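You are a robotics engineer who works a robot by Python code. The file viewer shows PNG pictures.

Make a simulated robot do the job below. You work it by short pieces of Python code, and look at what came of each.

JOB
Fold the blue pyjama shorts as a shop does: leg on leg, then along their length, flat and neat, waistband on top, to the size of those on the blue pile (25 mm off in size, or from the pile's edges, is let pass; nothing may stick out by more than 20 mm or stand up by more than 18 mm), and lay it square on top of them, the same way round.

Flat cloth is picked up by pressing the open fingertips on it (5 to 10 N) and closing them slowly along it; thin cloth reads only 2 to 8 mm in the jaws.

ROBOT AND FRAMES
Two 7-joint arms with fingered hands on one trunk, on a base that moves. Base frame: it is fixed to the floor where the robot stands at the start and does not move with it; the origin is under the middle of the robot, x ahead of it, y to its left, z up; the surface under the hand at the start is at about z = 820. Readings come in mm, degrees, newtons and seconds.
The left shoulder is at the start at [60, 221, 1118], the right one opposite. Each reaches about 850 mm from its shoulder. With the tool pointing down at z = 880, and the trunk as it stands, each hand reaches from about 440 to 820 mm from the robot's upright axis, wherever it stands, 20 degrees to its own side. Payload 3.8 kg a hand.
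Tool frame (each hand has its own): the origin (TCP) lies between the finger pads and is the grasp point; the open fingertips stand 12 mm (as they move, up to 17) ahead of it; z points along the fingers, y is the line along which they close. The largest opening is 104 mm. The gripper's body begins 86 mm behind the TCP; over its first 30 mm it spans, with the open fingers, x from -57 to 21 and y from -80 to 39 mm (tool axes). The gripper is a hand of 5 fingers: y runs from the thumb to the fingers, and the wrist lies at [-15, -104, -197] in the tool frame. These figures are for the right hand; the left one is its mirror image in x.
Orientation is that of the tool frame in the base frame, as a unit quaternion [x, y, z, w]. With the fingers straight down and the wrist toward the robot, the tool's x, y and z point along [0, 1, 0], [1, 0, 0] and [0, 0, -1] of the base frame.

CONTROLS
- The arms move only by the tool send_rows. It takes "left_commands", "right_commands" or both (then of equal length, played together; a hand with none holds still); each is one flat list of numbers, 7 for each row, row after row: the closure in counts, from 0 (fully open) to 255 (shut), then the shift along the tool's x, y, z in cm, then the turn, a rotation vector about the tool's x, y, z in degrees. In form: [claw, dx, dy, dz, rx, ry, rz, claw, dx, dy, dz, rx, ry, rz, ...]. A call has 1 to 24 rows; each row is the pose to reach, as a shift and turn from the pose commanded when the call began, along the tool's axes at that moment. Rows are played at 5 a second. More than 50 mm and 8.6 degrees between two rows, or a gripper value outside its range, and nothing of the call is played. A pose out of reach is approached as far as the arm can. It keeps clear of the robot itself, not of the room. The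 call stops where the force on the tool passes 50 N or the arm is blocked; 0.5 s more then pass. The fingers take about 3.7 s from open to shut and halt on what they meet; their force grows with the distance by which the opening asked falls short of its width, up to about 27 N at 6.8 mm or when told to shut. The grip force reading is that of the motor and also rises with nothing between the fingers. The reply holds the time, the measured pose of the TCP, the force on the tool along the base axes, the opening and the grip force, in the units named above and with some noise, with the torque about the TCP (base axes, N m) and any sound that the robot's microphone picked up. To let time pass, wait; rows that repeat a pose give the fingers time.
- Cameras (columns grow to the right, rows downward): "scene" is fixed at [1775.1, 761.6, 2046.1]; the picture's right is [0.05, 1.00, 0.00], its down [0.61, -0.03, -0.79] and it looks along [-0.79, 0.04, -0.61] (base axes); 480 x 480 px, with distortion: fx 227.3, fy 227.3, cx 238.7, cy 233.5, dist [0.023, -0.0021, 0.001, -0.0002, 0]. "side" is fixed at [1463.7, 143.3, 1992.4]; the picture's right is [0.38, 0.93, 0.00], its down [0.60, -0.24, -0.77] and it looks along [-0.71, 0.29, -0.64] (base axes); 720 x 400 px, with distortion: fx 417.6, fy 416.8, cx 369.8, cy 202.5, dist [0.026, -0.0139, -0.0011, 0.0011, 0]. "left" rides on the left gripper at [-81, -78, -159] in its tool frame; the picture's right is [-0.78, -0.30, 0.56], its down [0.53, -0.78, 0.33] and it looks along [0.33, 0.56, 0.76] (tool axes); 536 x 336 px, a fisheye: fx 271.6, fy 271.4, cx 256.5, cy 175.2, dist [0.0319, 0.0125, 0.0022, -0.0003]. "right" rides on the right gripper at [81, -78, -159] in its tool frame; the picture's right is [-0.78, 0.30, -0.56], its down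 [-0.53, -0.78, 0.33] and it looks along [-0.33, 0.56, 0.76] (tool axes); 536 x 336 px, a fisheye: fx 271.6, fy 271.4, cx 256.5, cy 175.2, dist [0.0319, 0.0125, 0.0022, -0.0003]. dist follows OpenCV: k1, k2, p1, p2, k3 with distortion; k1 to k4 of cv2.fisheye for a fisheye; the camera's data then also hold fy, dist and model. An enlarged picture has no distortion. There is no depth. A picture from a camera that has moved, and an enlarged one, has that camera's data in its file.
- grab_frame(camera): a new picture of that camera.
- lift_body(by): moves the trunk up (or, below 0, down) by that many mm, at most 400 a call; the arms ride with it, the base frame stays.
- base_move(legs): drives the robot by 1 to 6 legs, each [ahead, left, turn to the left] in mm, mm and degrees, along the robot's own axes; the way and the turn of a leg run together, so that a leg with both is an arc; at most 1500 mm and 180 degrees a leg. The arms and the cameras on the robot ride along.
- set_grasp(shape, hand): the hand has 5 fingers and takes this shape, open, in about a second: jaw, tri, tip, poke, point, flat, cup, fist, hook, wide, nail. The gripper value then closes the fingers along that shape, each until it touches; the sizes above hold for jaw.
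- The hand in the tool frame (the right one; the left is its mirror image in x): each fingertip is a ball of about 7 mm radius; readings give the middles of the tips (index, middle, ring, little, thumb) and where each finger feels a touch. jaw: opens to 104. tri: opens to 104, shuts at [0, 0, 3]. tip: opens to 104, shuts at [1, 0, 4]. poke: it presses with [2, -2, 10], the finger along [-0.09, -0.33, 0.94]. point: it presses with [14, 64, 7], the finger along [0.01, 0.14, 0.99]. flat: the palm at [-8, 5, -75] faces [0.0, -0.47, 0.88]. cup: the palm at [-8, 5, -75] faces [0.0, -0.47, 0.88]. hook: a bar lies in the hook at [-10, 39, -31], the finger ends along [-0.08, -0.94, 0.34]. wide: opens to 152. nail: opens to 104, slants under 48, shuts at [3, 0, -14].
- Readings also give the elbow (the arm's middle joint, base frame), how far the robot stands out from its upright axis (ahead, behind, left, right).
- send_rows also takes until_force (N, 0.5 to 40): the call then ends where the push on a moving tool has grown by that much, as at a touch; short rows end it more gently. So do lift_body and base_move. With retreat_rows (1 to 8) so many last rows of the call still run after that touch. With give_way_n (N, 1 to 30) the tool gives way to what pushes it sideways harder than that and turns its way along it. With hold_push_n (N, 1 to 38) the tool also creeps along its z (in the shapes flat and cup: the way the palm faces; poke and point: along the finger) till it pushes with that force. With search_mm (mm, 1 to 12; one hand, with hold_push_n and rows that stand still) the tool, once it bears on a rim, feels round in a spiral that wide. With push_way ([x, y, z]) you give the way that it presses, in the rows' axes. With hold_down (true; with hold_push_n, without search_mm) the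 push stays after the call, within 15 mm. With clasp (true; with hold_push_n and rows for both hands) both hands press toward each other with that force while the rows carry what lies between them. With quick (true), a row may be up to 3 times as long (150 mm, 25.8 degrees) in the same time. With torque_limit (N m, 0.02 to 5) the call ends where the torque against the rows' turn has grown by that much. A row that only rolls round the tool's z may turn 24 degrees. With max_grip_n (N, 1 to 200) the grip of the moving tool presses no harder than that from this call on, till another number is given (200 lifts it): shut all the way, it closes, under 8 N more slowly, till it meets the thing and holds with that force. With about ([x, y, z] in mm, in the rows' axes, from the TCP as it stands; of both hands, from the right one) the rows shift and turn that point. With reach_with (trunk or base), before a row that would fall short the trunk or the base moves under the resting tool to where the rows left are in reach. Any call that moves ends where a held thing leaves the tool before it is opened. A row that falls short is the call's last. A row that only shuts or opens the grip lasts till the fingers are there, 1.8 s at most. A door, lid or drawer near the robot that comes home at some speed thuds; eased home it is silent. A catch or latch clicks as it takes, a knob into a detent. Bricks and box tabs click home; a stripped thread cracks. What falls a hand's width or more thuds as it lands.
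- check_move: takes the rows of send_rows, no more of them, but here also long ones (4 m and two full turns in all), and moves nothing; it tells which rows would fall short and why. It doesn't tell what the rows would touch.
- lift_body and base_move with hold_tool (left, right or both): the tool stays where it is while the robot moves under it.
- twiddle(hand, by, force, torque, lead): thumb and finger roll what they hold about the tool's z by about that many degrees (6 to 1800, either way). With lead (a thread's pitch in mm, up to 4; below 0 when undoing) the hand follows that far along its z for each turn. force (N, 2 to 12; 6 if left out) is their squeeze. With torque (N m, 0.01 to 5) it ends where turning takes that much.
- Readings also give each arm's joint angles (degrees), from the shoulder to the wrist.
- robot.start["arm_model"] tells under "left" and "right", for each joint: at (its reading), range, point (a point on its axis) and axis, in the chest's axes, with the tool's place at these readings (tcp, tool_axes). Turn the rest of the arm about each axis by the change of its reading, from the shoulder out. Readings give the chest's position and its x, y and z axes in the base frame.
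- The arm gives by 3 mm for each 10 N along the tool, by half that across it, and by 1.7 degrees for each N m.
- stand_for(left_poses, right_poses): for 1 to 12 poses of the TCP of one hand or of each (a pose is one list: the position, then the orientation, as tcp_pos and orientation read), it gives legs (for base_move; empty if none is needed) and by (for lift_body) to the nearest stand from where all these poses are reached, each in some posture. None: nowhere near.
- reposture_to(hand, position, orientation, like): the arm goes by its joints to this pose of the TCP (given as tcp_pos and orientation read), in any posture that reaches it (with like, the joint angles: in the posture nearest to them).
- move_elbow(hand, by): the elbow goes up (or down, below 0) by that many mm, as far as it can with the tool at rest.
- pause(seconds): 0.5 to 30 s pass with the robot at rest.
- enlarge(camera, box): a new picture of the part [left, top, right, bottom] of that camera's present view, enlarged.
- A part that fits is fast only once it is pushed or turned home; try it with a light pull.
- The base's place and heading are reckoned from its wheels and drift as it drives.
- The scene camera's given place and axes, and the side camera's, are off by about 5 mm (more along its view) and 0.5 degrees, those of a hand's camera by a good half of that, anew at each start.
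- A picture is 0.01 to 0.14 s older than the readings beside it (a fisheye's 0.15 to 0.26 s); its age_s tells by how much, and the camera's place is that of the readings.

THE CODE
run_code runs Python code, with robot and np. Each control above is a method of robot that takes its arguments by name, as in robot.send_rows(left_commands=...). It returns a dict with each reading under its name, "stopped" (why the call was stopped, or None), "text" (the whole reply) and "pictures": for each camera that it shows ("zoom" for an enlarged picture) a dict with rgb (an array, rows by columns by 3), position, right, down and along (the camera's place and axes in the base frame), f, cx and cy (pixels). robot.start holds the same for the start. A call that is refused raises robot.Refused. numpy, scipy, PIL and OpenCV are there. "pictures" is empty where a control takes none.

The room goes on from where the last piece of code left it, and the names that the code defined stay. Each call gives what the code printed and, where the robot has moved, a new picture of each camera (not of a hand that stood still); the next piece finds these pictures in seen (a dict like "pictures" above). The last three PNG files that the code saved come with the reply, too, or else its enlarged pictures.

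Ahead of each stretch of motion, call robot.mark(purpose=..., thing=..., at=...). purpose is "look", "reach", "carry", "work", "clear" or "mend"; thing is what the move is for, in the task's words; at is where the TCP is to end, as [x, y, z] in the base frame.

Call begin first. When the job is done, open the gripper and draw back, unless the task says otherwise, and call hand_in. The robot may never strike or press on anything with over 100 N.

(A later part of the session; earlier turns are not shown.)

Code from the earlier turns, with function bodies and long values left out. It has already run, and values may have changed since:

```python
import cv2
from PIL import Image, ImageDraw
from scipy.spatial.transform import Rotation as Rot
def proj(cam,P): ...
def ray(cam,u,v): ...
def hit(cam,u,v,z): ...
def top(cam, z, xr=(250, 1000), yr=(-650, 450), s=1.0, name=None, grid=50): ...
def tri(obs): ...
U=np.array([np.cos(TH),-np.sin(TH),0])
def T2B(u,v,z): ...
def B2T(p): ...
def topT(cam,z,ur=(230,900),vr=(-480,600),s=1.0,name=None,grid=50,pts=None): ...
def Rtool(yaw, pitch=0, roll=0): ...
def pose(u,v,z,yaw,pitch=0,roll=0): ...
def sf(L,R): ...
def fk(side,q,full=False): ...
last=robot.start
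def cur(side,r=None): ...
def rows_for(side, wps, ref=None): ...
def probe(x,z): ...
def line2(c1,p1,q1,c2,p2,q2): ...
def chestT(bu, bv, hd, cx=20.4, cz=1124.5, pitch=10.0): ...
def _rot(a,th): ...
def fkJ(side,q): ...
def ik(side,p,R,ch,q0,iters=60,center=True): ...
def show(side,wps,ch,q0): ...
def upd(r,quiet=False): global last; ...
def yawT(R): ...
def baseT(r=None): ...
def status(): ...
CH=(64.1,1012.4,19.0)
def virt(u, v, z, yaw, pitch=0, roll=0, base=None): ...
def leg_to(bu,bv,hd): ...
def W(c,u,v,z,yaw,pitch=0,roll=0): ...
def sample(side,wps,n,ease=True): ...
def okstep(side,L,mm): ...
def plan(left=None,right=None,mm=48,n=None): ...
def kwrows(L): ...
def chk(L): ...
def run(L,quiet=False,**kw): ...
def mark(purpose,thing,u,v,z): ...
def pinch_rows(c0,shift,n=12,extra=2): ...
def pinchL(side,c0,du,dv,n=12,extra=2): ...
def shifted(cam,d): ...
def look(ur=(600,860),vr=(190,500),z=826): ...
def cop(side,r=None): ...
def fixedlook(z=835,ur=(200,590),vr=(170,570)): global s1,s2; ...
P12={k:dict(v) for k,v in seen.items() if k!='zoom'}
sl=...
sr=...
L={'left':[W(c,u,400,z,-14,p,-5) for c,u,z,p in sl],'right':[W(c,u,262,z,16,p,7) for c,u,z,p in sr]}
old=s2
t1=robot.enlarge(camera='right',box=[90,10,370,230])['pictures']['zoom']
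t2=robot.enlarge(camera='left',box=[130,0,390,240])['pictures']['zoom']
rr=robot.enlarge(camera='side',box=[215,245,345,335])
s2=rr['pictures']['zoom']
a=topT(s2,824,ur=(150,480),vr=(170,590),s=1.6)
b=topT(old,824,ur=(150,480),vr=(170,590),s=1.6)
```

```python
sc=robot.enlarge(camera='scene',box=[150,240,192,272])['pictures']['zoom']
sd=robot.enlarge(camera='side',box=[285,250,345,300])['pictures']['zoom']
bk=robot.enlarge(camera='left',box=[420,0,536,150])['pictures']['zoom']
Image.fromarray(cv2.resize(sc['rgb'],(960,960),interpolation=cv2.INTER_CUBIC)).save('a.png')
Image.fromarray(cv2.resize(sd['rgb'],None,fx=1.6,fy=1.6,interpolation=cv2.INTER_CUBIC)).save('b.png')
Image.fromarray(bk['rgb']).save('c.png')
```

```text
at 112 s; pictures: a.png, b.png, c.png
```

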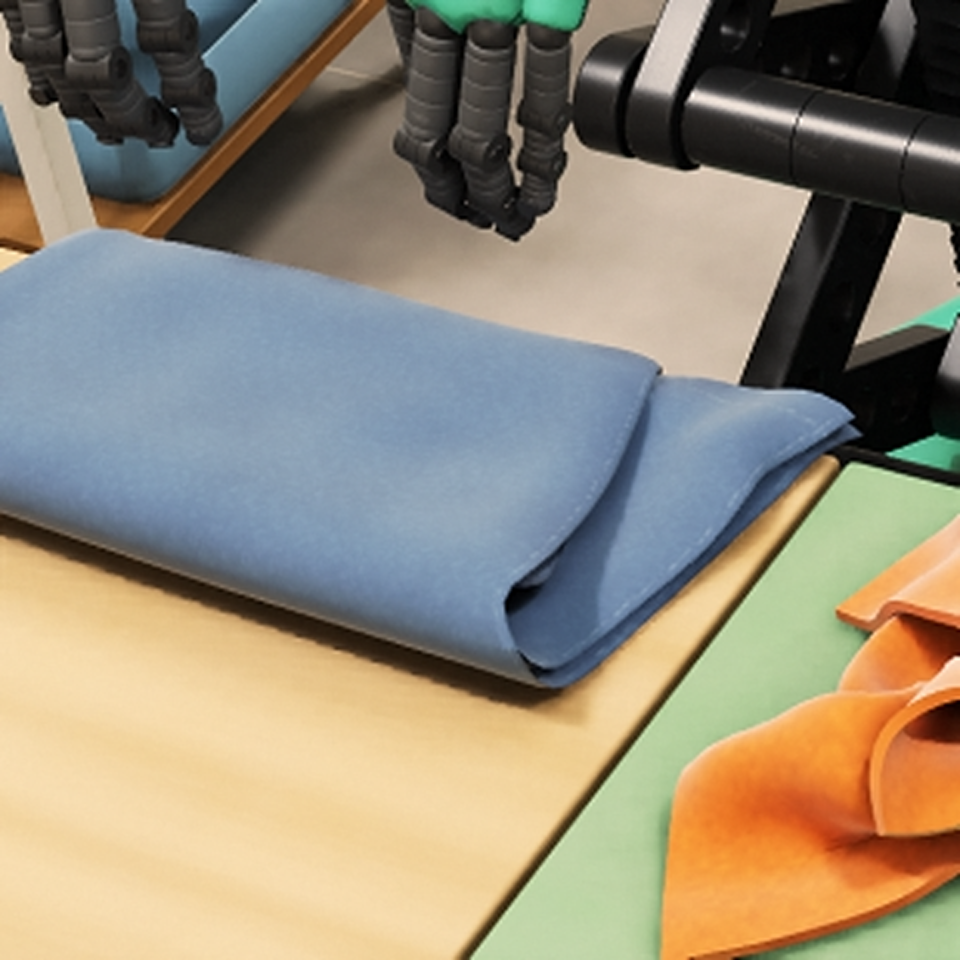

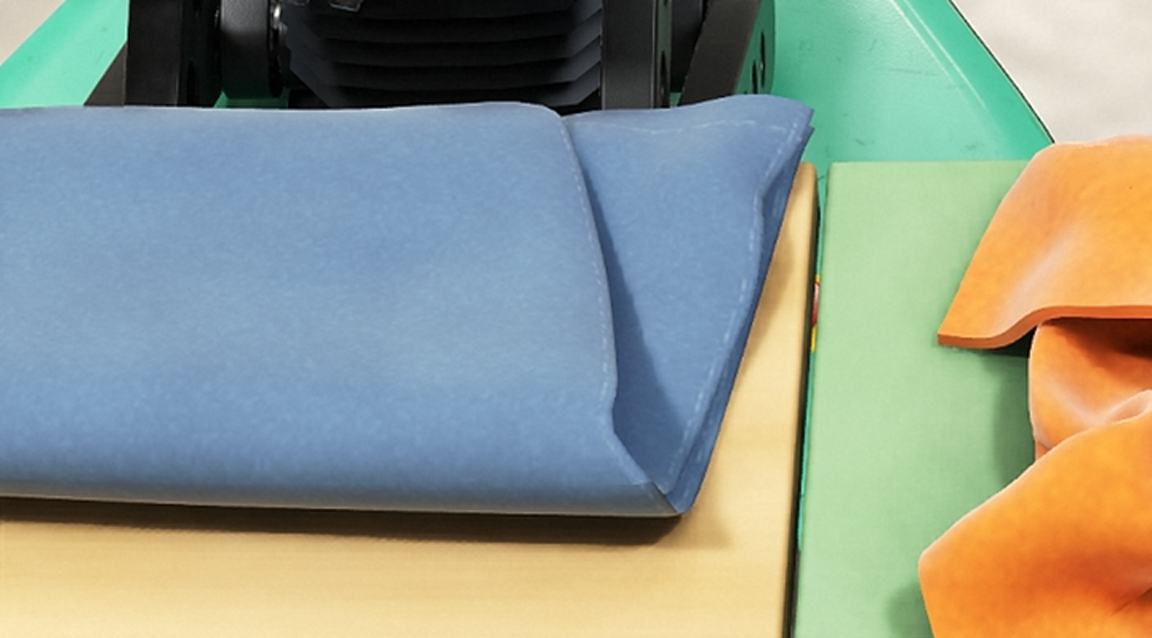

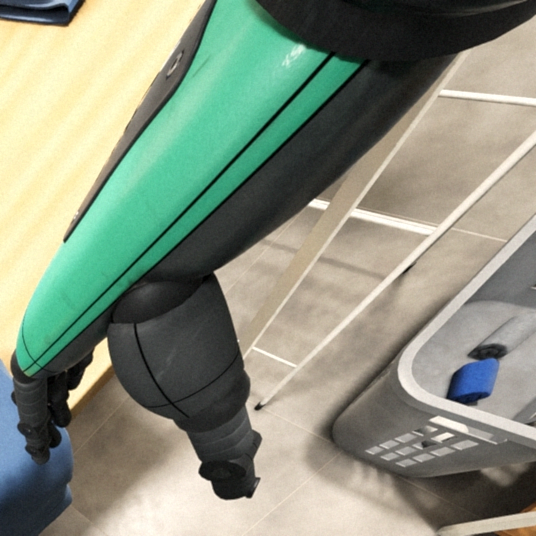

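```python
cA=B2T(hit(sd,813/1.6,163/1.6,820)); cB=B2T(hit(sc,838/2,458/2,820)); print(cA,cB)
scr=shifted(sc,cA-cB)
def match(cam1,pts1,cam2,poly2):
    poly2=np.array(poly2,float); pp=np.vstack([np.linspace(a,b,25) for a,b in zip(poly2,poly2[1:])]); out=[]
    for uv in pts1:
        best=min((tri([(cam1,*uv),(cam2,*p)]) for p in pp),key=lambda t:t[1].sum()); out.append(B2T(best[0])); print(np.round(out[-1],1),best[1])
    return np.array(out)
print('outer half side edge')
prof=match(scr,np.array([(858,436),(790,478),(700,570),(620,645),(565,686),(538,682),(515,648),(503,605),(512,585),(560,545),(610,475),(640,420),(661,371)])/2,sd,np.array([(814,128),(785,215),(750,320),(715,430),(692,500),(680,513),(652,485),(613,432),(611,410),(616,385),(610,290),(590,200),(575,145),(562,117)])/1.6)
print('len',np.cumsum(np.linalg.norm(np.diff(prof[:,[0,2]],axis=0),axis=1)))
print('hem corners',B2T(tri([(scr,856/2,416/2),(sd,812/1.6,110/1.6)])[0]),B2T(tri([(scr,861/2,436/2),(sd,815/1.6,128/1.6)])[0]))
print('basket foot',[np.round(B2T(hit(bk,*p,0))[:2]).tolist() for p in [(333,437),(370,465),(420,478)]],'rim',[[np.round(B2T(hit(bk,*p,z))[:2]).tolist() for p in [(400,380),(425,403),(535,438),(535,215)]] for z in (250,300)])
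print('rack foot',B2T(hit(bk,258,408,0)),'table leg foot',B2T(hit(bk,245,375,0)))
```

```text
[264.69783864 545.18651593 820.        ] [253.99181117 547.91917597 820.        ]
outer half side edge
[249.5 544.1 816.7] [0. 0.]
[286.4 540.3 828.4] [0. 0.]
[330.4 530.1 822.4] [0. 0.]
[369.4 522.9 822. ] [0.1 0.1]
[393.6 517.3 824.3] [0. 0.]
[407.1 518.8 840. ] [0.3 0.3]
[423.1 526.6 872.4] [0.1 0.1]
[431.1 533.1 901. ] [0.1 0.1]
[386.3 499.8 857.6] [0. 0.]
[406.  538.9 905.4] [0. 0.]
[384.9 546.7 919.2] [0.1 0.1]
[373.1 553.2 934.1] [0.1 0.1]
[254.6 472.  830. ] [0.3 0.3]
len [ 38.68940643  83.09063333 122.05124278 146.36485138 167.07602409
 203.23275137 232.92570239 295.29936331 347.00844932 372.24443414
 391.2592122  548.9579734 ]
hem corners [248.93170422 544.30805307 825.5       ] [248.28324482 544.59001124 816.3       ]
basket foot [[-21.0, -507.0], [-137.0, -489.0], [-234.0, -518.0]] rim [[[21.0, -463.0], [-43.0, -443.0], [-204.0, -465.0], [95.0, -814.0]], [[28.0, -415.0], [-32.0, -396.0], [-182.0, -416.0], [98.0, -743.0]]]
rack foot [ 183.84087616 -480.14368286    0.        ] table leg foot [ 289.33103723 -545.86616389    0.        ]
at 112 s; pictures: none, as the robot has not moved
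```

```python
def feas(side,w,ch,q0):
    q,e,pts=ik(side,T2B(*w[:3]),Rtool(*w[3:]),ch,q0,iters=40); return e,q,pts
for B in [(-10,-65,-22),(-20,-65,-28),(-35,-70,-35)]:
    ch=chestT(*B,*CH); print(B)
    for yaw in (-50,-60,-70,-80):
        s=''
        for p,ro in ((0,0),(0,15),(10,10),(20,0),(0,30),(-15,30)):
            e,q,pts=feas('left',(784,-362,872,yaw,p,ro),ch,[100,15,-55,40,75,-60,-30]); s+=' p%d r%d:%3.0f/%2.0f'%(p,ro,e,q[3])
        print('  L',yaw,s)
    for yaw in (-30,-45,-60,-75,-90):
        s=''
        for v,z in ((-362,877),(-250,1000),(-140,1105)):
            for ro in (0,15):
                e,q,pts=feas('right',(616,v,z,yaw,0,ro),ch,[115,0,-90,55,65,-80,70]); s+=' z%d r%d:%3.0f/%3.0f'%(z,ro,e,q[1])
        print('  R',yaw,s)
```

```text
(-10, -65, -22)
  L -50  p0 r0: 55/ 6 p0 r15: 43/ 6 p10 r10: 18/21 p20 r0:  0/27 p0 r30: 34/21 p-15 r30: 74/ 6
  L -60  p0 r0: 64/ 6 p0 r15: 43/ 6 p10 r10: 22/ 6 p20 r0: 10/ 4 p0 r30: 26/21 p-15 r30: 65/ 6
  L -70  p0 r0: 74/ 6 p0 r15: 47/ 6 p10 r10: 32/ 6 p20 r0: 32/ 6 p0 r30: 20/ 5 p-15 r30: 58/ 6
  L -80  p0 r0: 85/ 6 p0 r15: 53/ 6 p10 r10: 45/ 6 p20 r0: 53/ 6 p0 r30: 19/ 6 p-15 r30: 53/ 6
  R -30  z877 r0:  0/ 21 z877 r15:  0/ 30 z1000 r0:  0/  3 z1000 r15:  0/ 13 z1105 r0: 97/-21 z1105 r15:  0/-11
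  R -45  z877 r0:  0/ 16 z877 r15:  0/ 26 z1000 r0:  0/ -4 z1000 r15:  0/  9 z1105 r0:180/-21 z1105 r15:  0/-18
  R -60  z877 r0:  0/  9 z877 r15:  0/ 21 z1000 r0:  0/-12 z1000 r15:  0/  3 z1105 r0:197/-21 z1105 r15: 83/-21
  R -75  z877 r0:  0/  2 z877 r15:  0/ 14 z1000 r0: 59/-21 z1000 r15:  0/ -5 z1105 r0:208/-21 z1105 r15:184/-21
  R -90  z877 r0:  0/ -8 z877 r15:  0/  6 z1000 r0:132/-21 z1000 r15:  0/-15 z1105 r0:216/-21 z1105 r15:219/-21
(-20, -65, -28)
  L -50  p0 r0: 39/ 6 p0 r15: 26/ 4 p10 r10:  0/23 p20 r0:  0/42 p0 r30: 17/23 p-15 r30: 58/ 6
  L -60  p0 r0: 47/ 6 p0 r15: 26/ 6 p10 r10:  2/11 p20 r0:  0/29 p0 r30:  4/15 p-15 r30: 48/ 6
  L -70  p0 r0: 58/ 6 p0 r15: 30/ 6 p10 r10: 15/ 6 p20 r0: 15/ 6 p0 r30:  0/12 p-15 r30: 41/ 6
  L -80  p0 r0: 69/ 6 p0 r15: 37/ 6 p10 r10: 28/ 6 p20 r0: 36/ 6 p0 r30:  0/14 p-15 r30: 36/ 6
  R -30  z877 r0:  0/  8 z877 r15:  0/ 17 z1000 r0:  0/-11 z1000 r15:  0/  1 z1105 r0:218/-21 z1105 r15: 74/-21
  R -45  z877 r0:  0/  2 z877 r15:  0/ 14 z1000 r0:  0/-20 z1000 r15:  0/ -3 z1105 r0:239/-21 z1105 r15:154/-21
  R -60  z877 r0:  0/ -5 z877 r15:  0/  8 z1000 r0:100/-21 z1000 r15:  0/-10 z1105 r0:256/-21 z1105 r15:235/-21
  R -75  z877 r0:  0/-16 z877 r15:  0/  2 z1000 r0:175/-21 z1000 r15:  0/-20 z1105 r0:269/-21 z1105 r15:262/-21
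  R -90  z877 r0:109/-21 z877 r15:  0/ -7 z1000 r0:200/-21 z1000 r15:147/-21 z1105 r0:243/-15 z1105 r15:279/-21
(-35, -70, -35)
  L -50  p0 r0: 20/ 9 p0 r15:  7/17 p10 r10:  0/41 p20 r0:  0/51 p0 r30:  0/26 p-15 r30: 42/21
  L -60  p0 r0: 31/ 6 p0 r15:  8/18 p10 r10:  0/36 p20 r0:  0/42 p0 r30:  0/36 p-15 r30: 30/ 6
  L -70  p0 r0: 42/ 6 p0 r15: 12/ 7 p10 r10:  0/23 p20 r0:  0/20 p0 r30:  0/39 p-15 r30: 23/ 6
  L -80  p0 r0: 54/ 6 p0 r15: 20/ 6 p10 r10: 14/21 p20 r0: 24/21 p0 r30:  0/39 p-15 r30: 18/ 6
  R -30  z877 r0:  0/-12 z877 r15:  0/ -0 z1000 r0:132/-21 z1000 r15:  0/-17 z1105 r0:295/-21 z1105 r15:256/-21
  R -45  z877 r0:  0/-20 z877 r15:  0/ -4 z1000 r0:237/-21 z1000 r15: 23/-21 z1105 r0:315/-21 z1105 r15:285/-21
  R -60  z877 r0:169/-21 z877 r15:  0/ -9 z1000 r0:137/-21 z1000 r15: 97/-21 z1105 r0:321/-21 z1105 r15:284/-21
  R -75  z877 r0: 91/-21 z877 r15:  0/-19 z1000 r0:171/-20 z1000 r15:254/-21 z1105 r0:275/-17 z1105 r15:337/-21
  R -90  z877 r0:152/-17 z877 r15:188/-21 z1000 r0:222/-17 z1000 r15:287/-21 z1105 r0:264/-18 z1105 r15:354/-21
at 112 s; pictures: none, as the robot has not moved
```

```python
mark('reach','folded shorts, cross fold',385,440,888)
L=plan(left=[W(60,270,418,905,-8,-10,-5),W(122,386,440,888,0,0,-5)],right=[W(60,265,266,908,15,-10,6),W(122,376,272,893,14,0,5)],mm=30)
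if chk(L): run(L)
t1=robot.enlarge(camera='right',box=[30,30,330,330])['pictures']['zoom']; t2=robot.enlarge(camera='left',box=[180,30,480,330])['pictures']['zoom']
a=topT(t2,845,ur=(230,490),vr=(200,560),s=1.8,grid=25); b=topT(t1,845,ur=(230,490),vr=(200,560),s=1.8,grid=25)
Image.fromarray(np.hstack([a,b])).save('a.png'); Image.fromarray(np.hstack([t2['rgb'],t1['rgb']])).save('b.png')
Image.fromarray(robot.enlarge(camera='scene',box=[135,232,192,278])['pictures']['zoom']['rgb']).save('c.png')
```

```text
9 rows: every row is in reach
t 114.8 stopped None base [-221.4  331.6    1.6] chest [-26.2, 367.5, 1014.3] pitch 18.9
  left [386.2 440.6 887.2] yaw -0.0 zT [-0.   -0.09 -1.  ] w 52.1 g 0.0 F [0.1, 0.1, -0.4] q [100, 40, -66, 105, 58, -86, 58] elb [106.0, 729.0, 974.0]
  right [376.2 272.  892.7] yaw 14.4 zT [-0.02  0.09 -1.  ] w 54.2 g 0.0 F [-0.1, -0.3, -0.2] q [133, 44, -104, 106, 81, -61, 57] elb [104.0, -61.0, 1091.0]
at 115 s; pictures: scene, right, left, side, a.png, b.png, c.png
```

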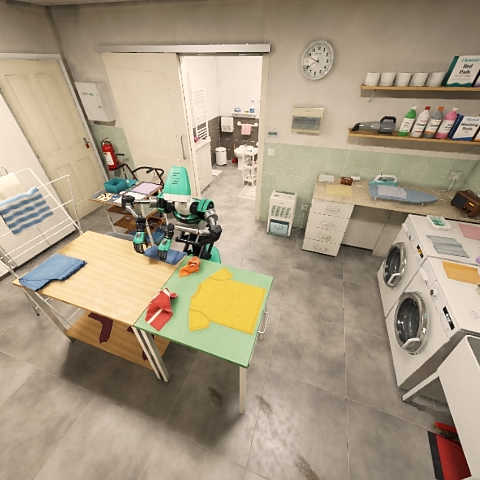

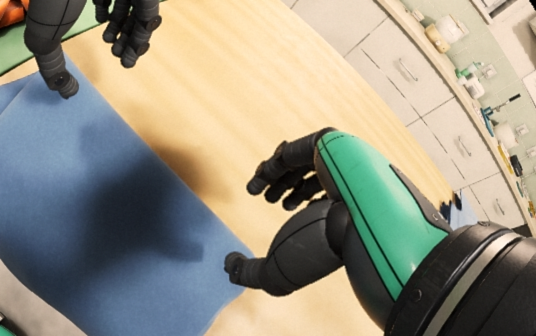

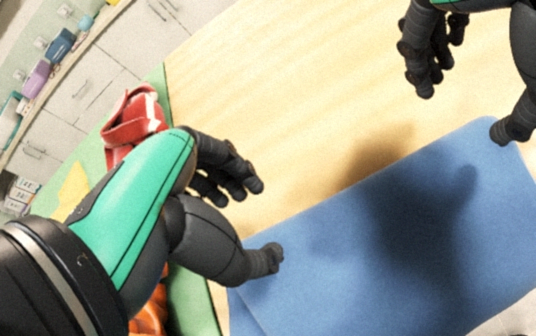

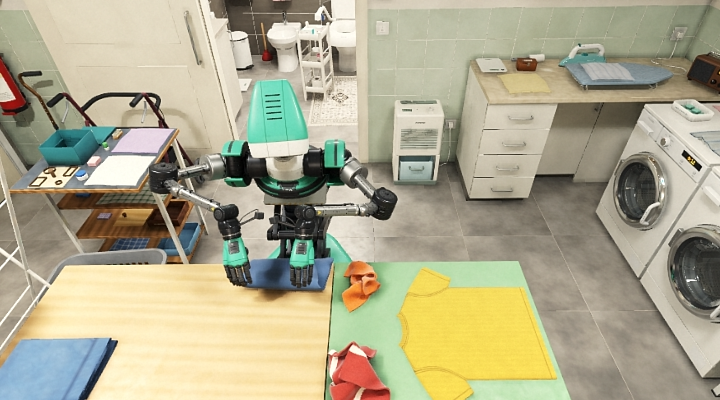

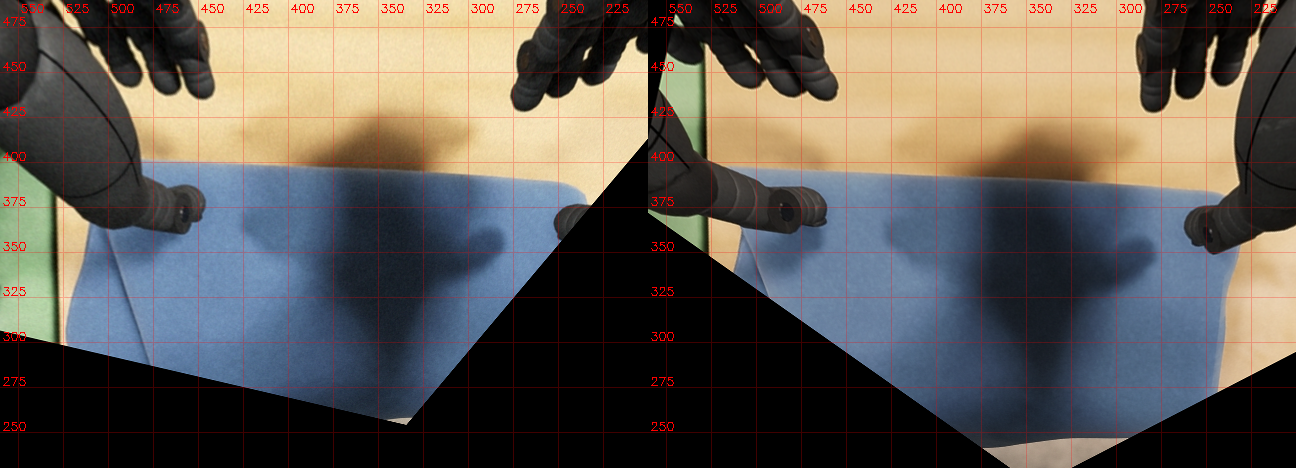

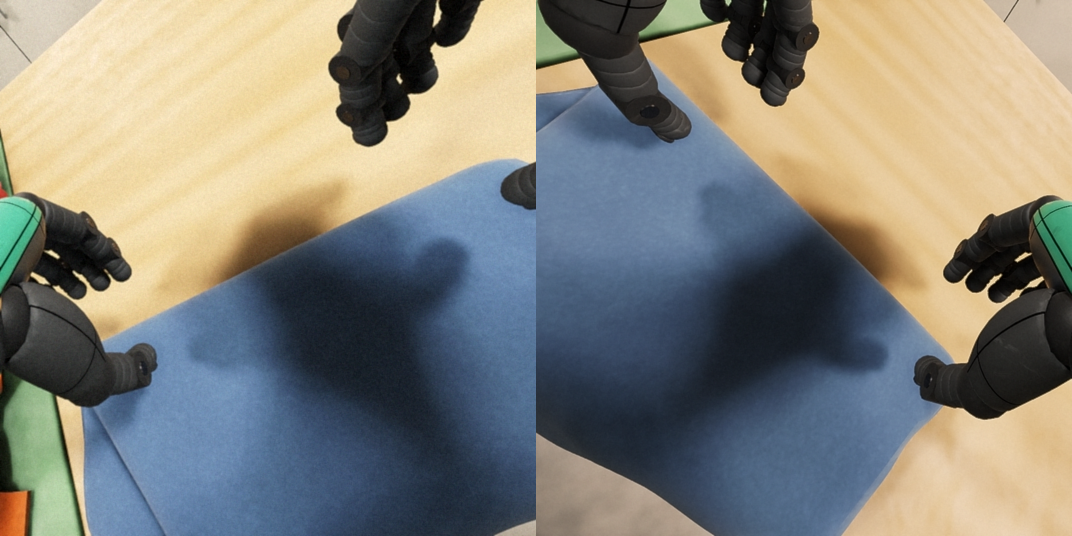

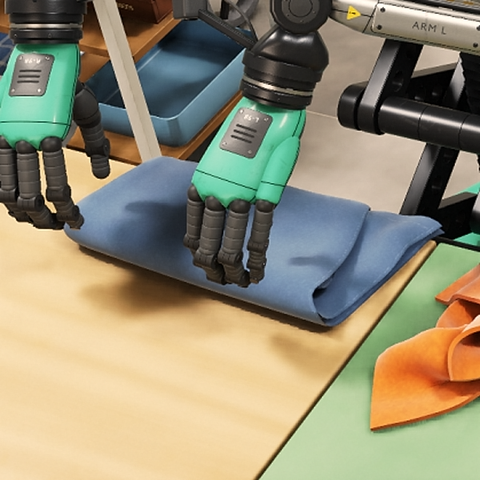

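```python
mark('reach','folded shorts, cross fold',377,440,839)
L=plan(left=[W(122,379,440,862,-4,0,-6),W(122,377,440,839,-4,0,-6)],right=[W(122,368,272,867,8,0,7),W(122,365,272,844,8,0,7)],n=6)
if chk(L):
    run(L)
t1=robot.enlarge(camera='right',box=[30,30,330,330])['pictures']['zoom']; t2=robot.enlarge(camera='left',box=[180,30,480,330])['pictures']['zoom']
Image.fromarray(np.hstack([t2['rgb'],t1['rgb']])).save('b.png')
Image.fromarray(robot.enlarge(camera='scene',box=[138,235,186,275])['pictures']['zoom']['rgb']).save('c.png')
```

```text
6 rows: every row is in reach
t 116.5 stopped None base [-221.4  331.7    1.6] chest [-26.4, 367.8, 1014.8] pitch 18.9
  left [376.8 439.6 839.4] yaw -3.7 zT [-0.   -0.1  -0.99] w 53.2 g 0.1 F [0.5, -0.1, 0.7] q [93, 43, -67, 109, 55, -80, 57] elb [91.0, 743.0, 951.0]
  right [365.3 272.2 844.3] yaw 7.9 zT [-0.01  0.13 -0.99] w 54.3 g 0.0 F [0.1, -0.4, 0.3] q [130, 45, -108, 112, 71, -59, 71] elb [106.0, -66.0, 1077.0]
at 117 s; pictures: scene, right, left, side, b.png, c.png
```

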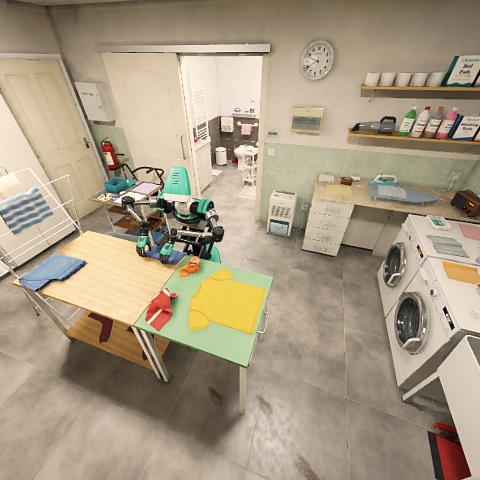

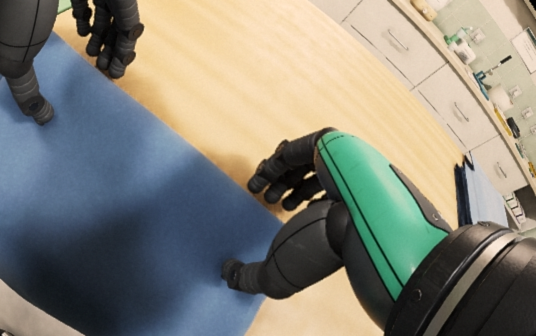

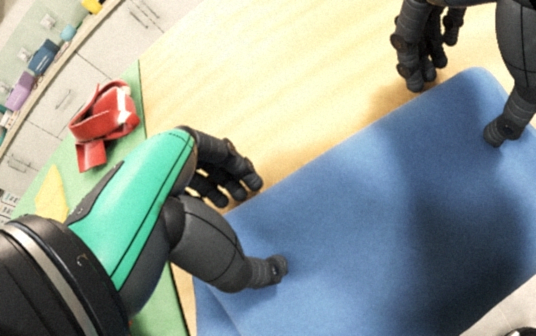

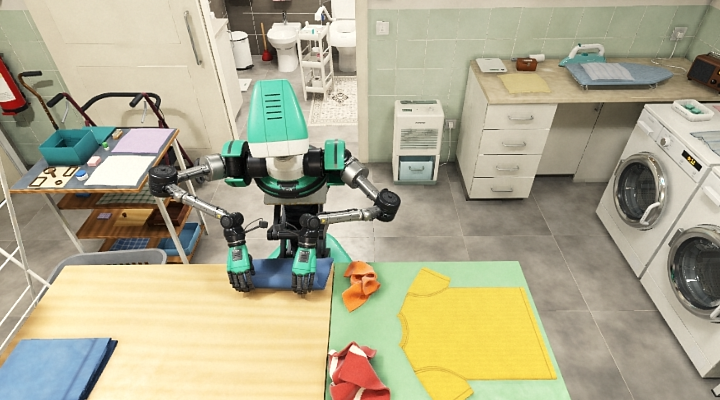

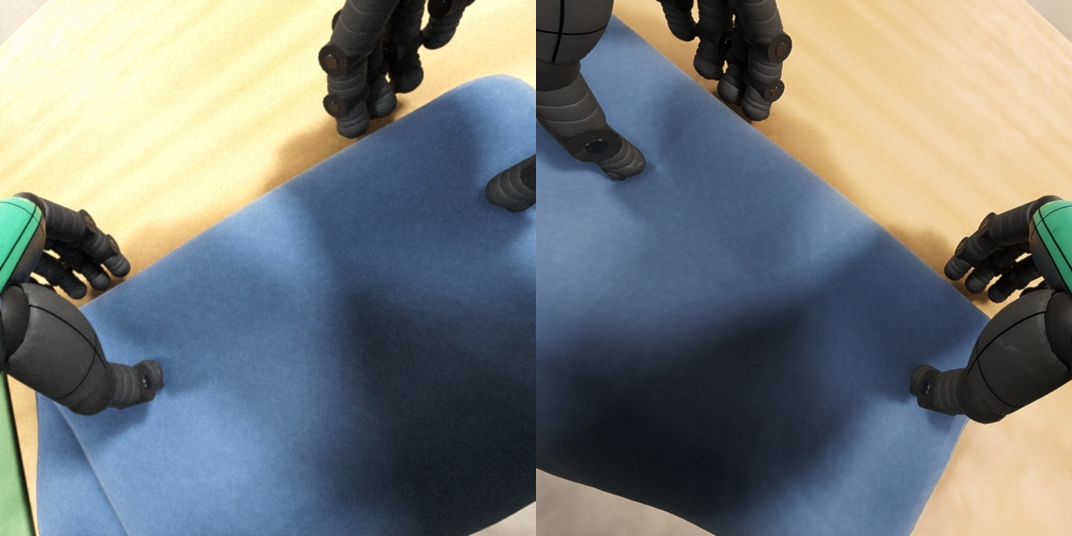

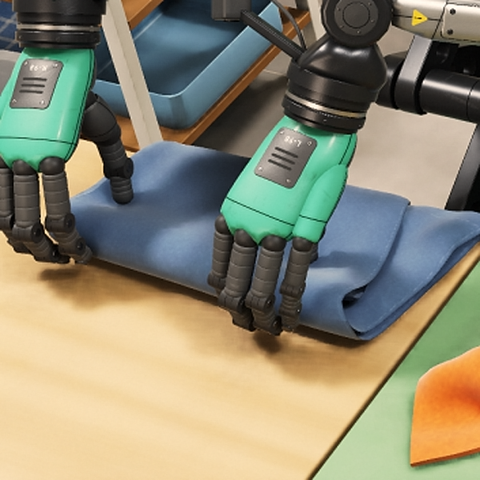

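```python
mark('work','folded shorts, pinch the cross fold',390,439,839)
def lin(side,c0,c1,w0,w1,n):
    w0=np.array(w0,float); w1=np.array(w1,float); return [W(round(c0+(c1-c0)*i/n),*(w0+(w1-w0)*i/n)) for i in range(1,n+1)]
L={'left':lin('left',122,195,(377,440,839,-4,0,-6),(385,439.5,838.5,-4,-2,-6),8),'right':lin('right',122,195,(365,272,844,8,0,7),(373,272,843.5,8,-2,7),8)}
run(L)
def look2():
    t1=robot.enlarge(camera='right',box=[30,30,330,330])['pictures']['zoom']; t2=robot.enlarge(camera='left',box=[180,30,480,330])['pictures']['zoom']
    Image.fromarray(np.hstack([t2['rgb'],t1['rgb']])).save('b.png')
    Image.fromarray(cv2.resize(robot.enlarge(camera='scene',box=[138,235,186,275])['pictures']['zoom']['rgb'],(720,720),interpolation=cv2.INTER_CUBIC)).save('c.png')
look2()
```

```text
t 118.8 stopped None base [-221.4  331.7    1.6] chest [-25.6, 367.8, 1013.5] pitch 19.0
  left [385.  439.7 838.6] yaw -4.0 zT [-0.04 -0.1  -0.99] w 24.2 g 0.1 F [0.6, 0.2, 0.0] q [95, 42, -68, 105, 58, -79, 56] elb [97.0, 738.0, 956.0]
  right [372.4 271.9 843.3] yaw 7.9 zT [-0.06  0.11 -0.99] w 24.5 g 0.1 F [-0.7, 0.0, 0.1] q [130, 43, -108, 108, 75, -60, 68] elb [111.0, -58.0, 1076.0]
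at 120 s; pictures: scene, right, left, side, b.png, c.png
```

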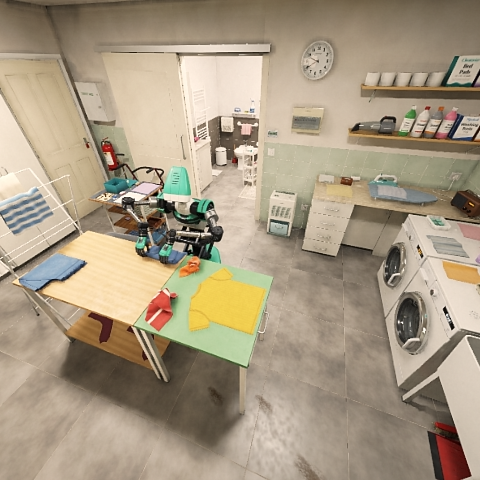

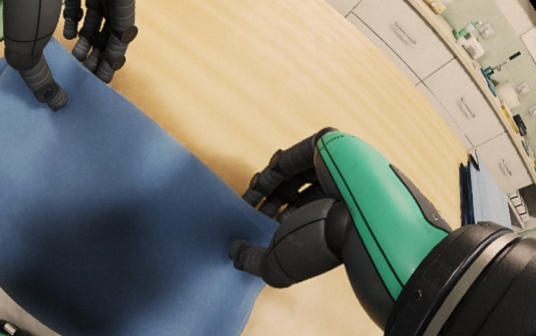

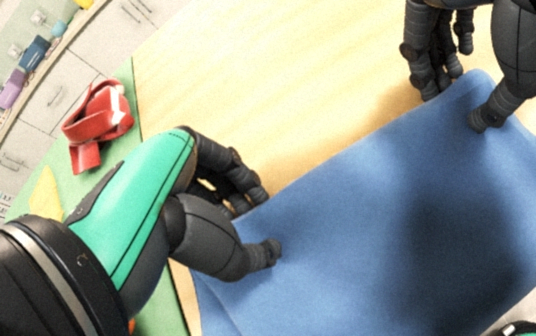

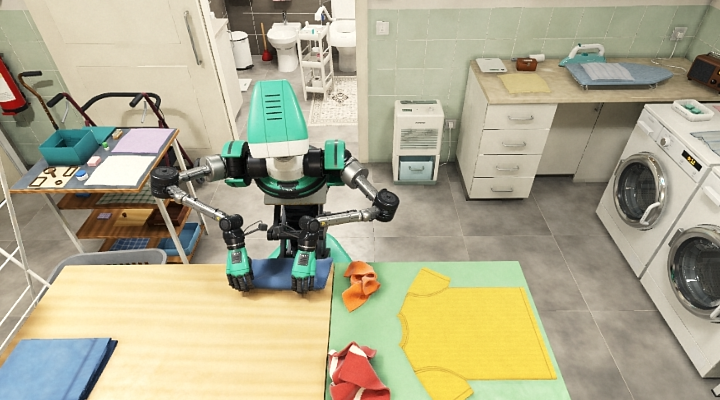

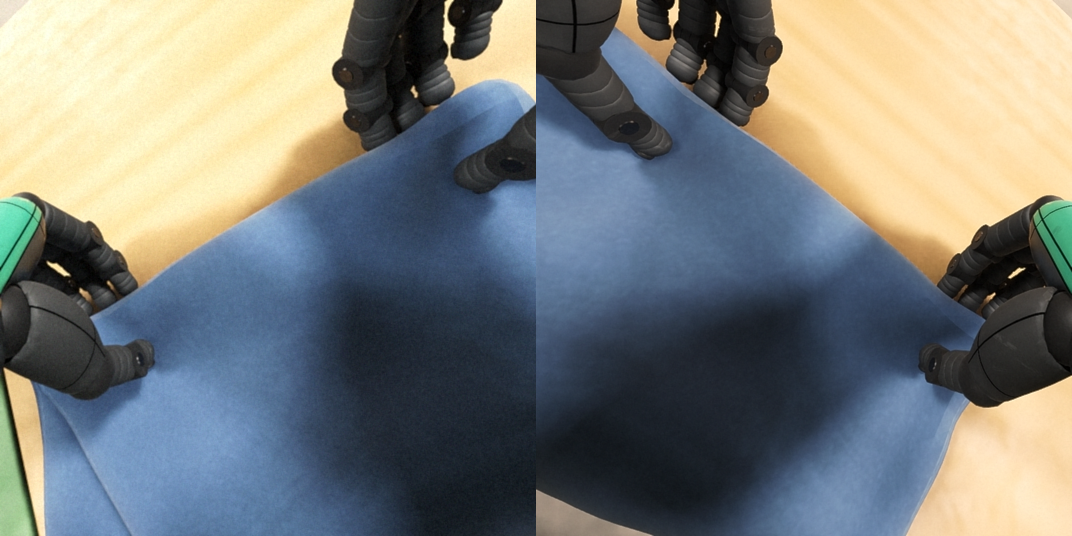

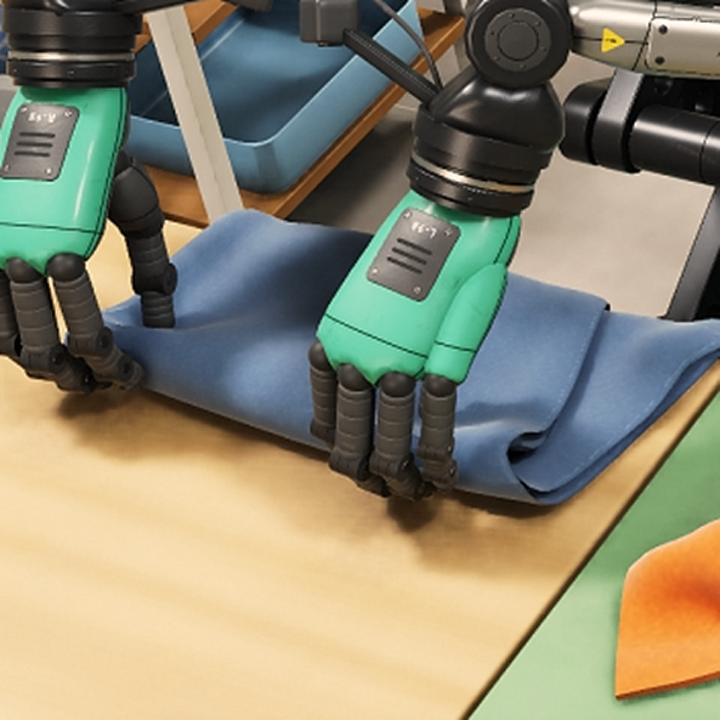

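```python
def scoop(side,v,yaw,roll,uf,zt):
    # uf: finger u at start, zt: fingertip bottom height
    out=[]
    def pose_(c,uf_,lift=0,pp=None):
        a=max(9,(104-0.41*c+13)/2); p=np.degrees(np.arcsin(5.3/(2*a))) if pp is None else pp
        z=zt+a*np.sin(np.radians(p))+5.2*np.cos(np.radians(p))+7+lift
        return W(c,uf_-a*np.cos(np.radians(p)),v,z,yaw,-p,roll)
    for c,l,pp in ((182,6,6),(168,7,8),(152,7,8),(138,6,7),(138,3,6),(138,0,None),(138,0,None)): out.append(pose_(c,uf,l,pp))
    for i in range(1,13): out.append(pose_(round(138+117*i/12),uf-27*i/12))
    out+=[out[-1]]*2
    return out
L={'left':scoop('left',439.5,-4,-6,408,820),'right':scoop('right',272,8,7,396,824.5)}
La={s:L[s][:7] for s in L}
if chk(L):
    run(La); print(cop('left'),cop('right'))
look2()
```

```text
21 rows: every row is in reach
t 122.1 stopped None base [-221.4  331.6    1.6] chest [-25.3, 367.5, 1012.6] pitch 19.1
  left [378.4 439.8 835.6] yaw -4.2 zT [-0.1  -0.1  -0.99] w 46.1 g 0.0 F [0.1, -0.4, 0.4] q [96, 41, -68, 104, 61, -82, 54] elb [101.0, 734.0, 956.0]
  right [366.  272.  839.4] yaw 7.9 zT [-0.11  0.12 -0.99] w 47.0 g 0.1 F [0.0, -0.6, 0.4] q [131, 43, -109, 107, 79, -60, 66] elb [112.0, -57.0, 1079.0]
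[  70.4 -143.7] [150.3 -10.9]
at 123 s; pictures: scene, right, left, side, b.png, c.png
```

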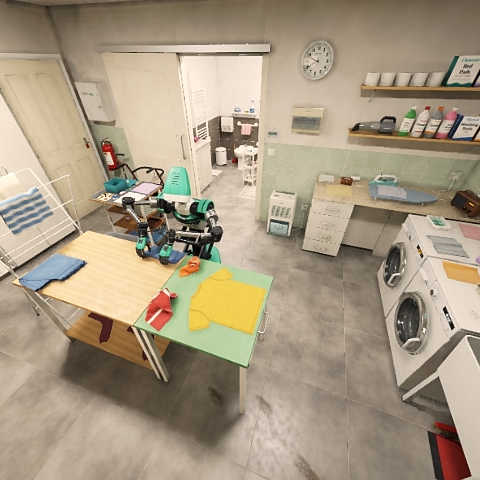

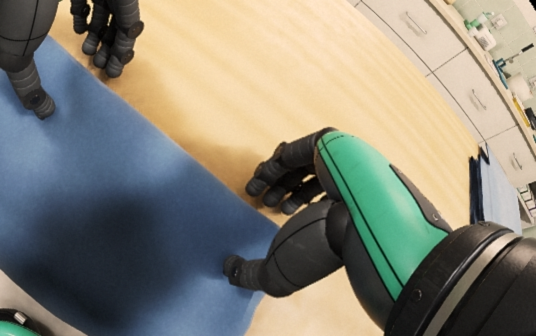

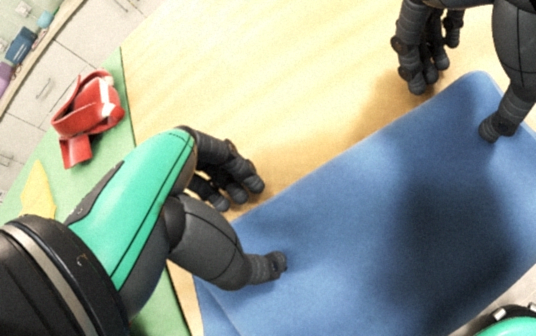

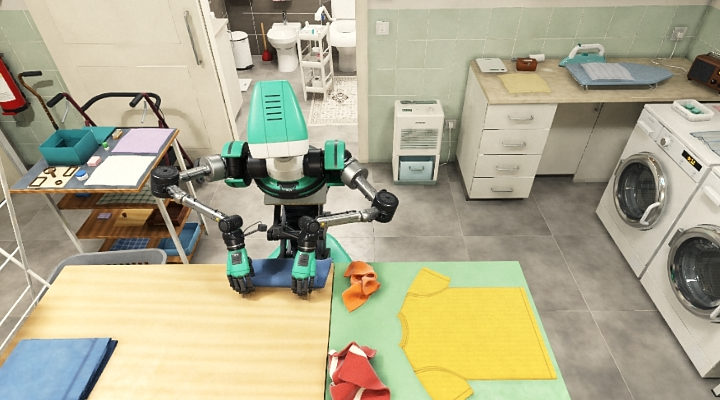

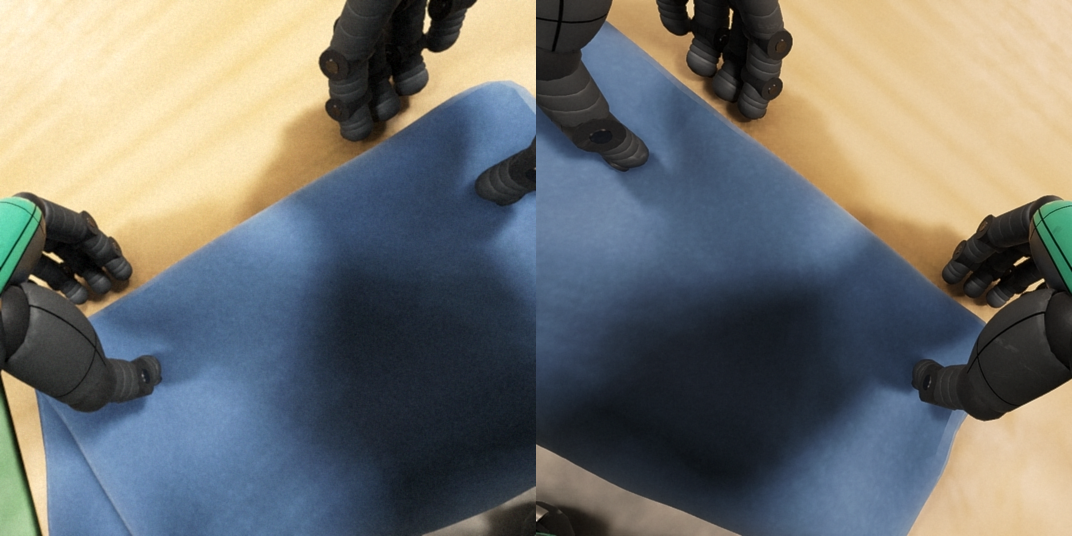

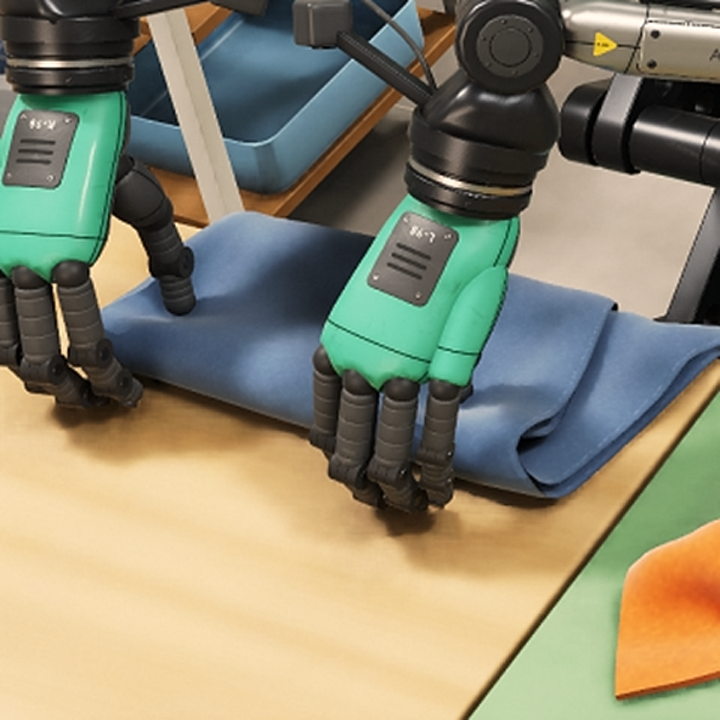

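```python
r=upd(robot.send_rows(left_commands=[138.,0,0,0,0,0,0]*6,right_commands=[138.,0,0,0,0,0,0]*6,hold_push_n=5))
print(cop('left'),cop('right'),last['left_fingertips'],last['right_fingertips'])
look2()
```

```text
t 127.2 stopped None base [-221.4  331.6    1.6] chest [-26.2, 367.9, 1012.7] pitch 19.0
  left [377.4 439.3 832.2] yaw -4.2 zT [-0.1  -0.1  -0.99] w 47.3 g 0.0 F [0.9, -1.1, 4.3] q [95, 41, -68, 104, 61, -82, 54] elb [100.0, 734.0, 954.0]
  right [366.1 272.5 836.6] yaw 8.0 zT [-0.11  0.12 -0.99] w 46.3 g 0.0 F [0.2, -0.7, 5.7] q [131, 42, -109, 107, 78, -60, 66] elb [113.0, -57.0, 1078.0]
[ 12.2 -34. ] [  8.4 -16.5] [[-5.6, 31.3, 4.0], [10.8, 31.0, 4.2], [28.1, 31.3, 1.3], [43.7, 33.5, -12.2], [-0.4, -31.1, 3.7]] [[5.9, 31.6, 4.3], [-11.3, 31.3, 4.0], [-28.2, 32.3, 1.1], [-42.0, 32.3, -11.6], [0.6, -31.1, 2.9]]
at 127 s; pictures: scene, left, side, b.png, c.png
```

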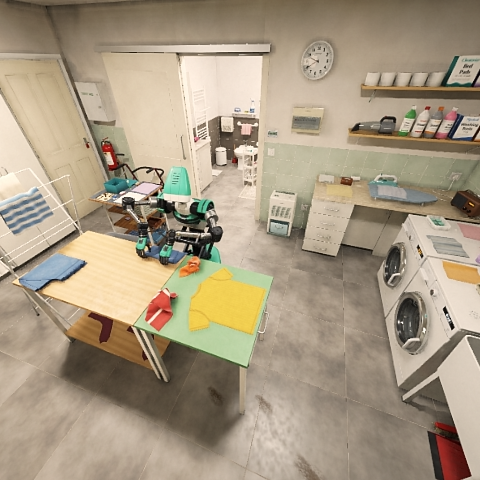

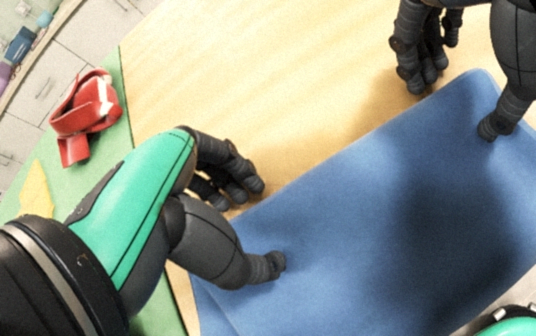

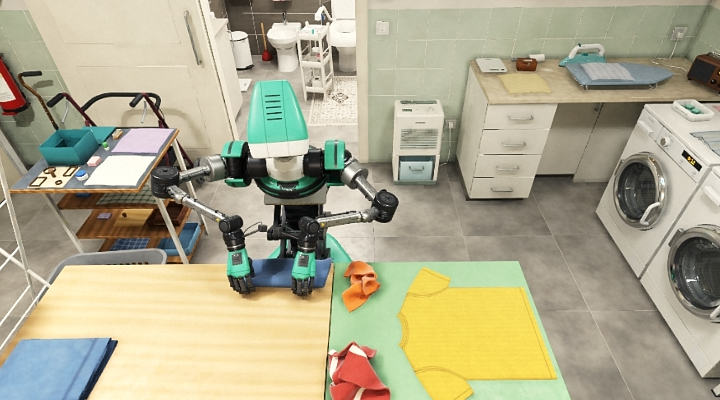

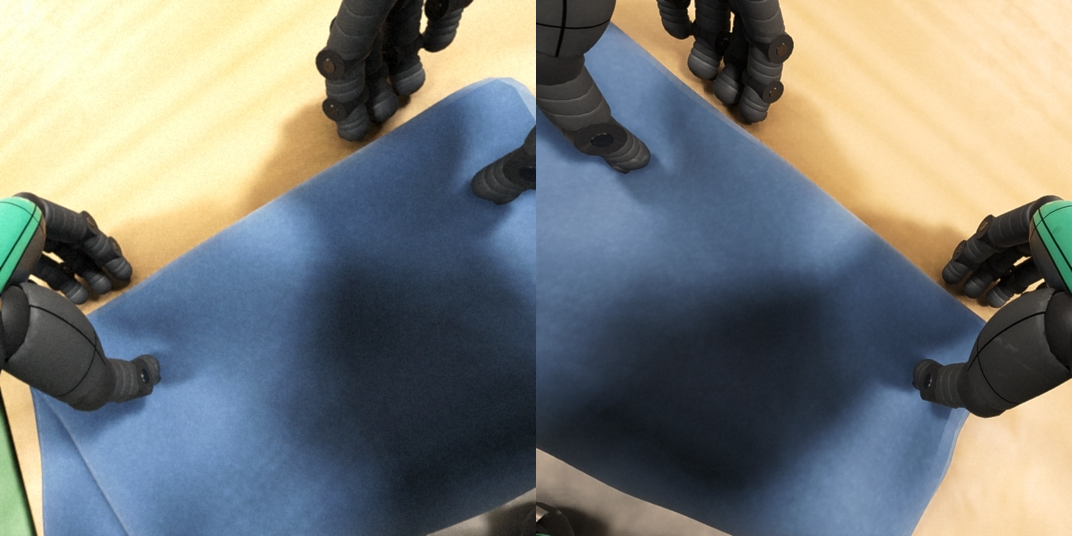

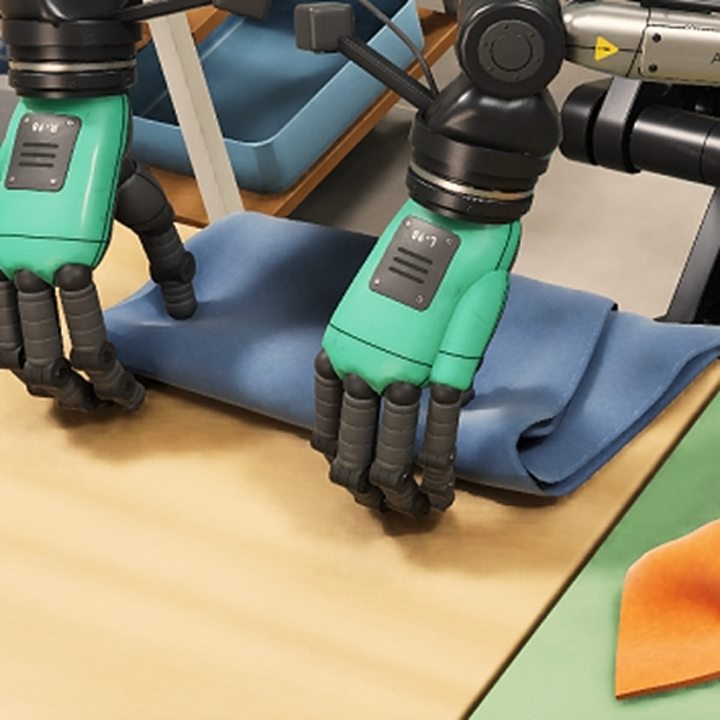

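```python
mark('work','folded shorts, pinch the cross fold',374,439,832)
def close_scoop(side,c0,du,dp,n=13):
    p,R=cur(side); out=[]
    for i in range(1,n+3):
        f=min(1,i/n); out.append((round(c0+(255-c0)*f),p+du*U*f,R@Rot.from_euler('x',dp*f**2,degrees=True).as_matrix()))
    return out
r=run({'left':close_scoop('left',138,-3,8),'right':close_scoop('right',138,-3,8)},hold_push_n=5)
print(last['left_fingertips'],last['right_fingertips'])
look2()
```

```text
t 131.1 stopped None base [-221.4  331.6    1.6] chest [-25.9, 368.1, 1012.6] pitch 19.0
  left [374.3 439.9 830.4] yaw -4.8 zT [-0.24 -0.09 -0.97] w 6.1 g 27.2 F [1.9, 1.3, 4.6] q [96, 38, -67, 97, 67, -86, 50] elb [111.0, 720.0, 957.0]
  right [363.6 273.2 836.6] yaw 8.8 zT [-0.23  0.1  -0.97] w 12.3 g 27.3 F [0.4, -0.6, 4.8] q [129, 40, -107, 101, 88, -64, 59] elb [122.0, -44.0, 1076.0]
[[-13.4, 11.2, 5.0], [11.4, 10.2, 4.1], [27.6, 6.0, 1.2], [41.9, 7.2, -11.9], [-8.3, -5.6, 1.0]] [[5.3, 15.6, 4.6], [-11.2, 13.6, 2.6], [-28.5, 10.7, 0.7], [-41.5, 10.8, -11.3], [1.3, -4.9, -0.2]]
at 131 s; pictures: scene, right, left, side, b.png, c.png
```

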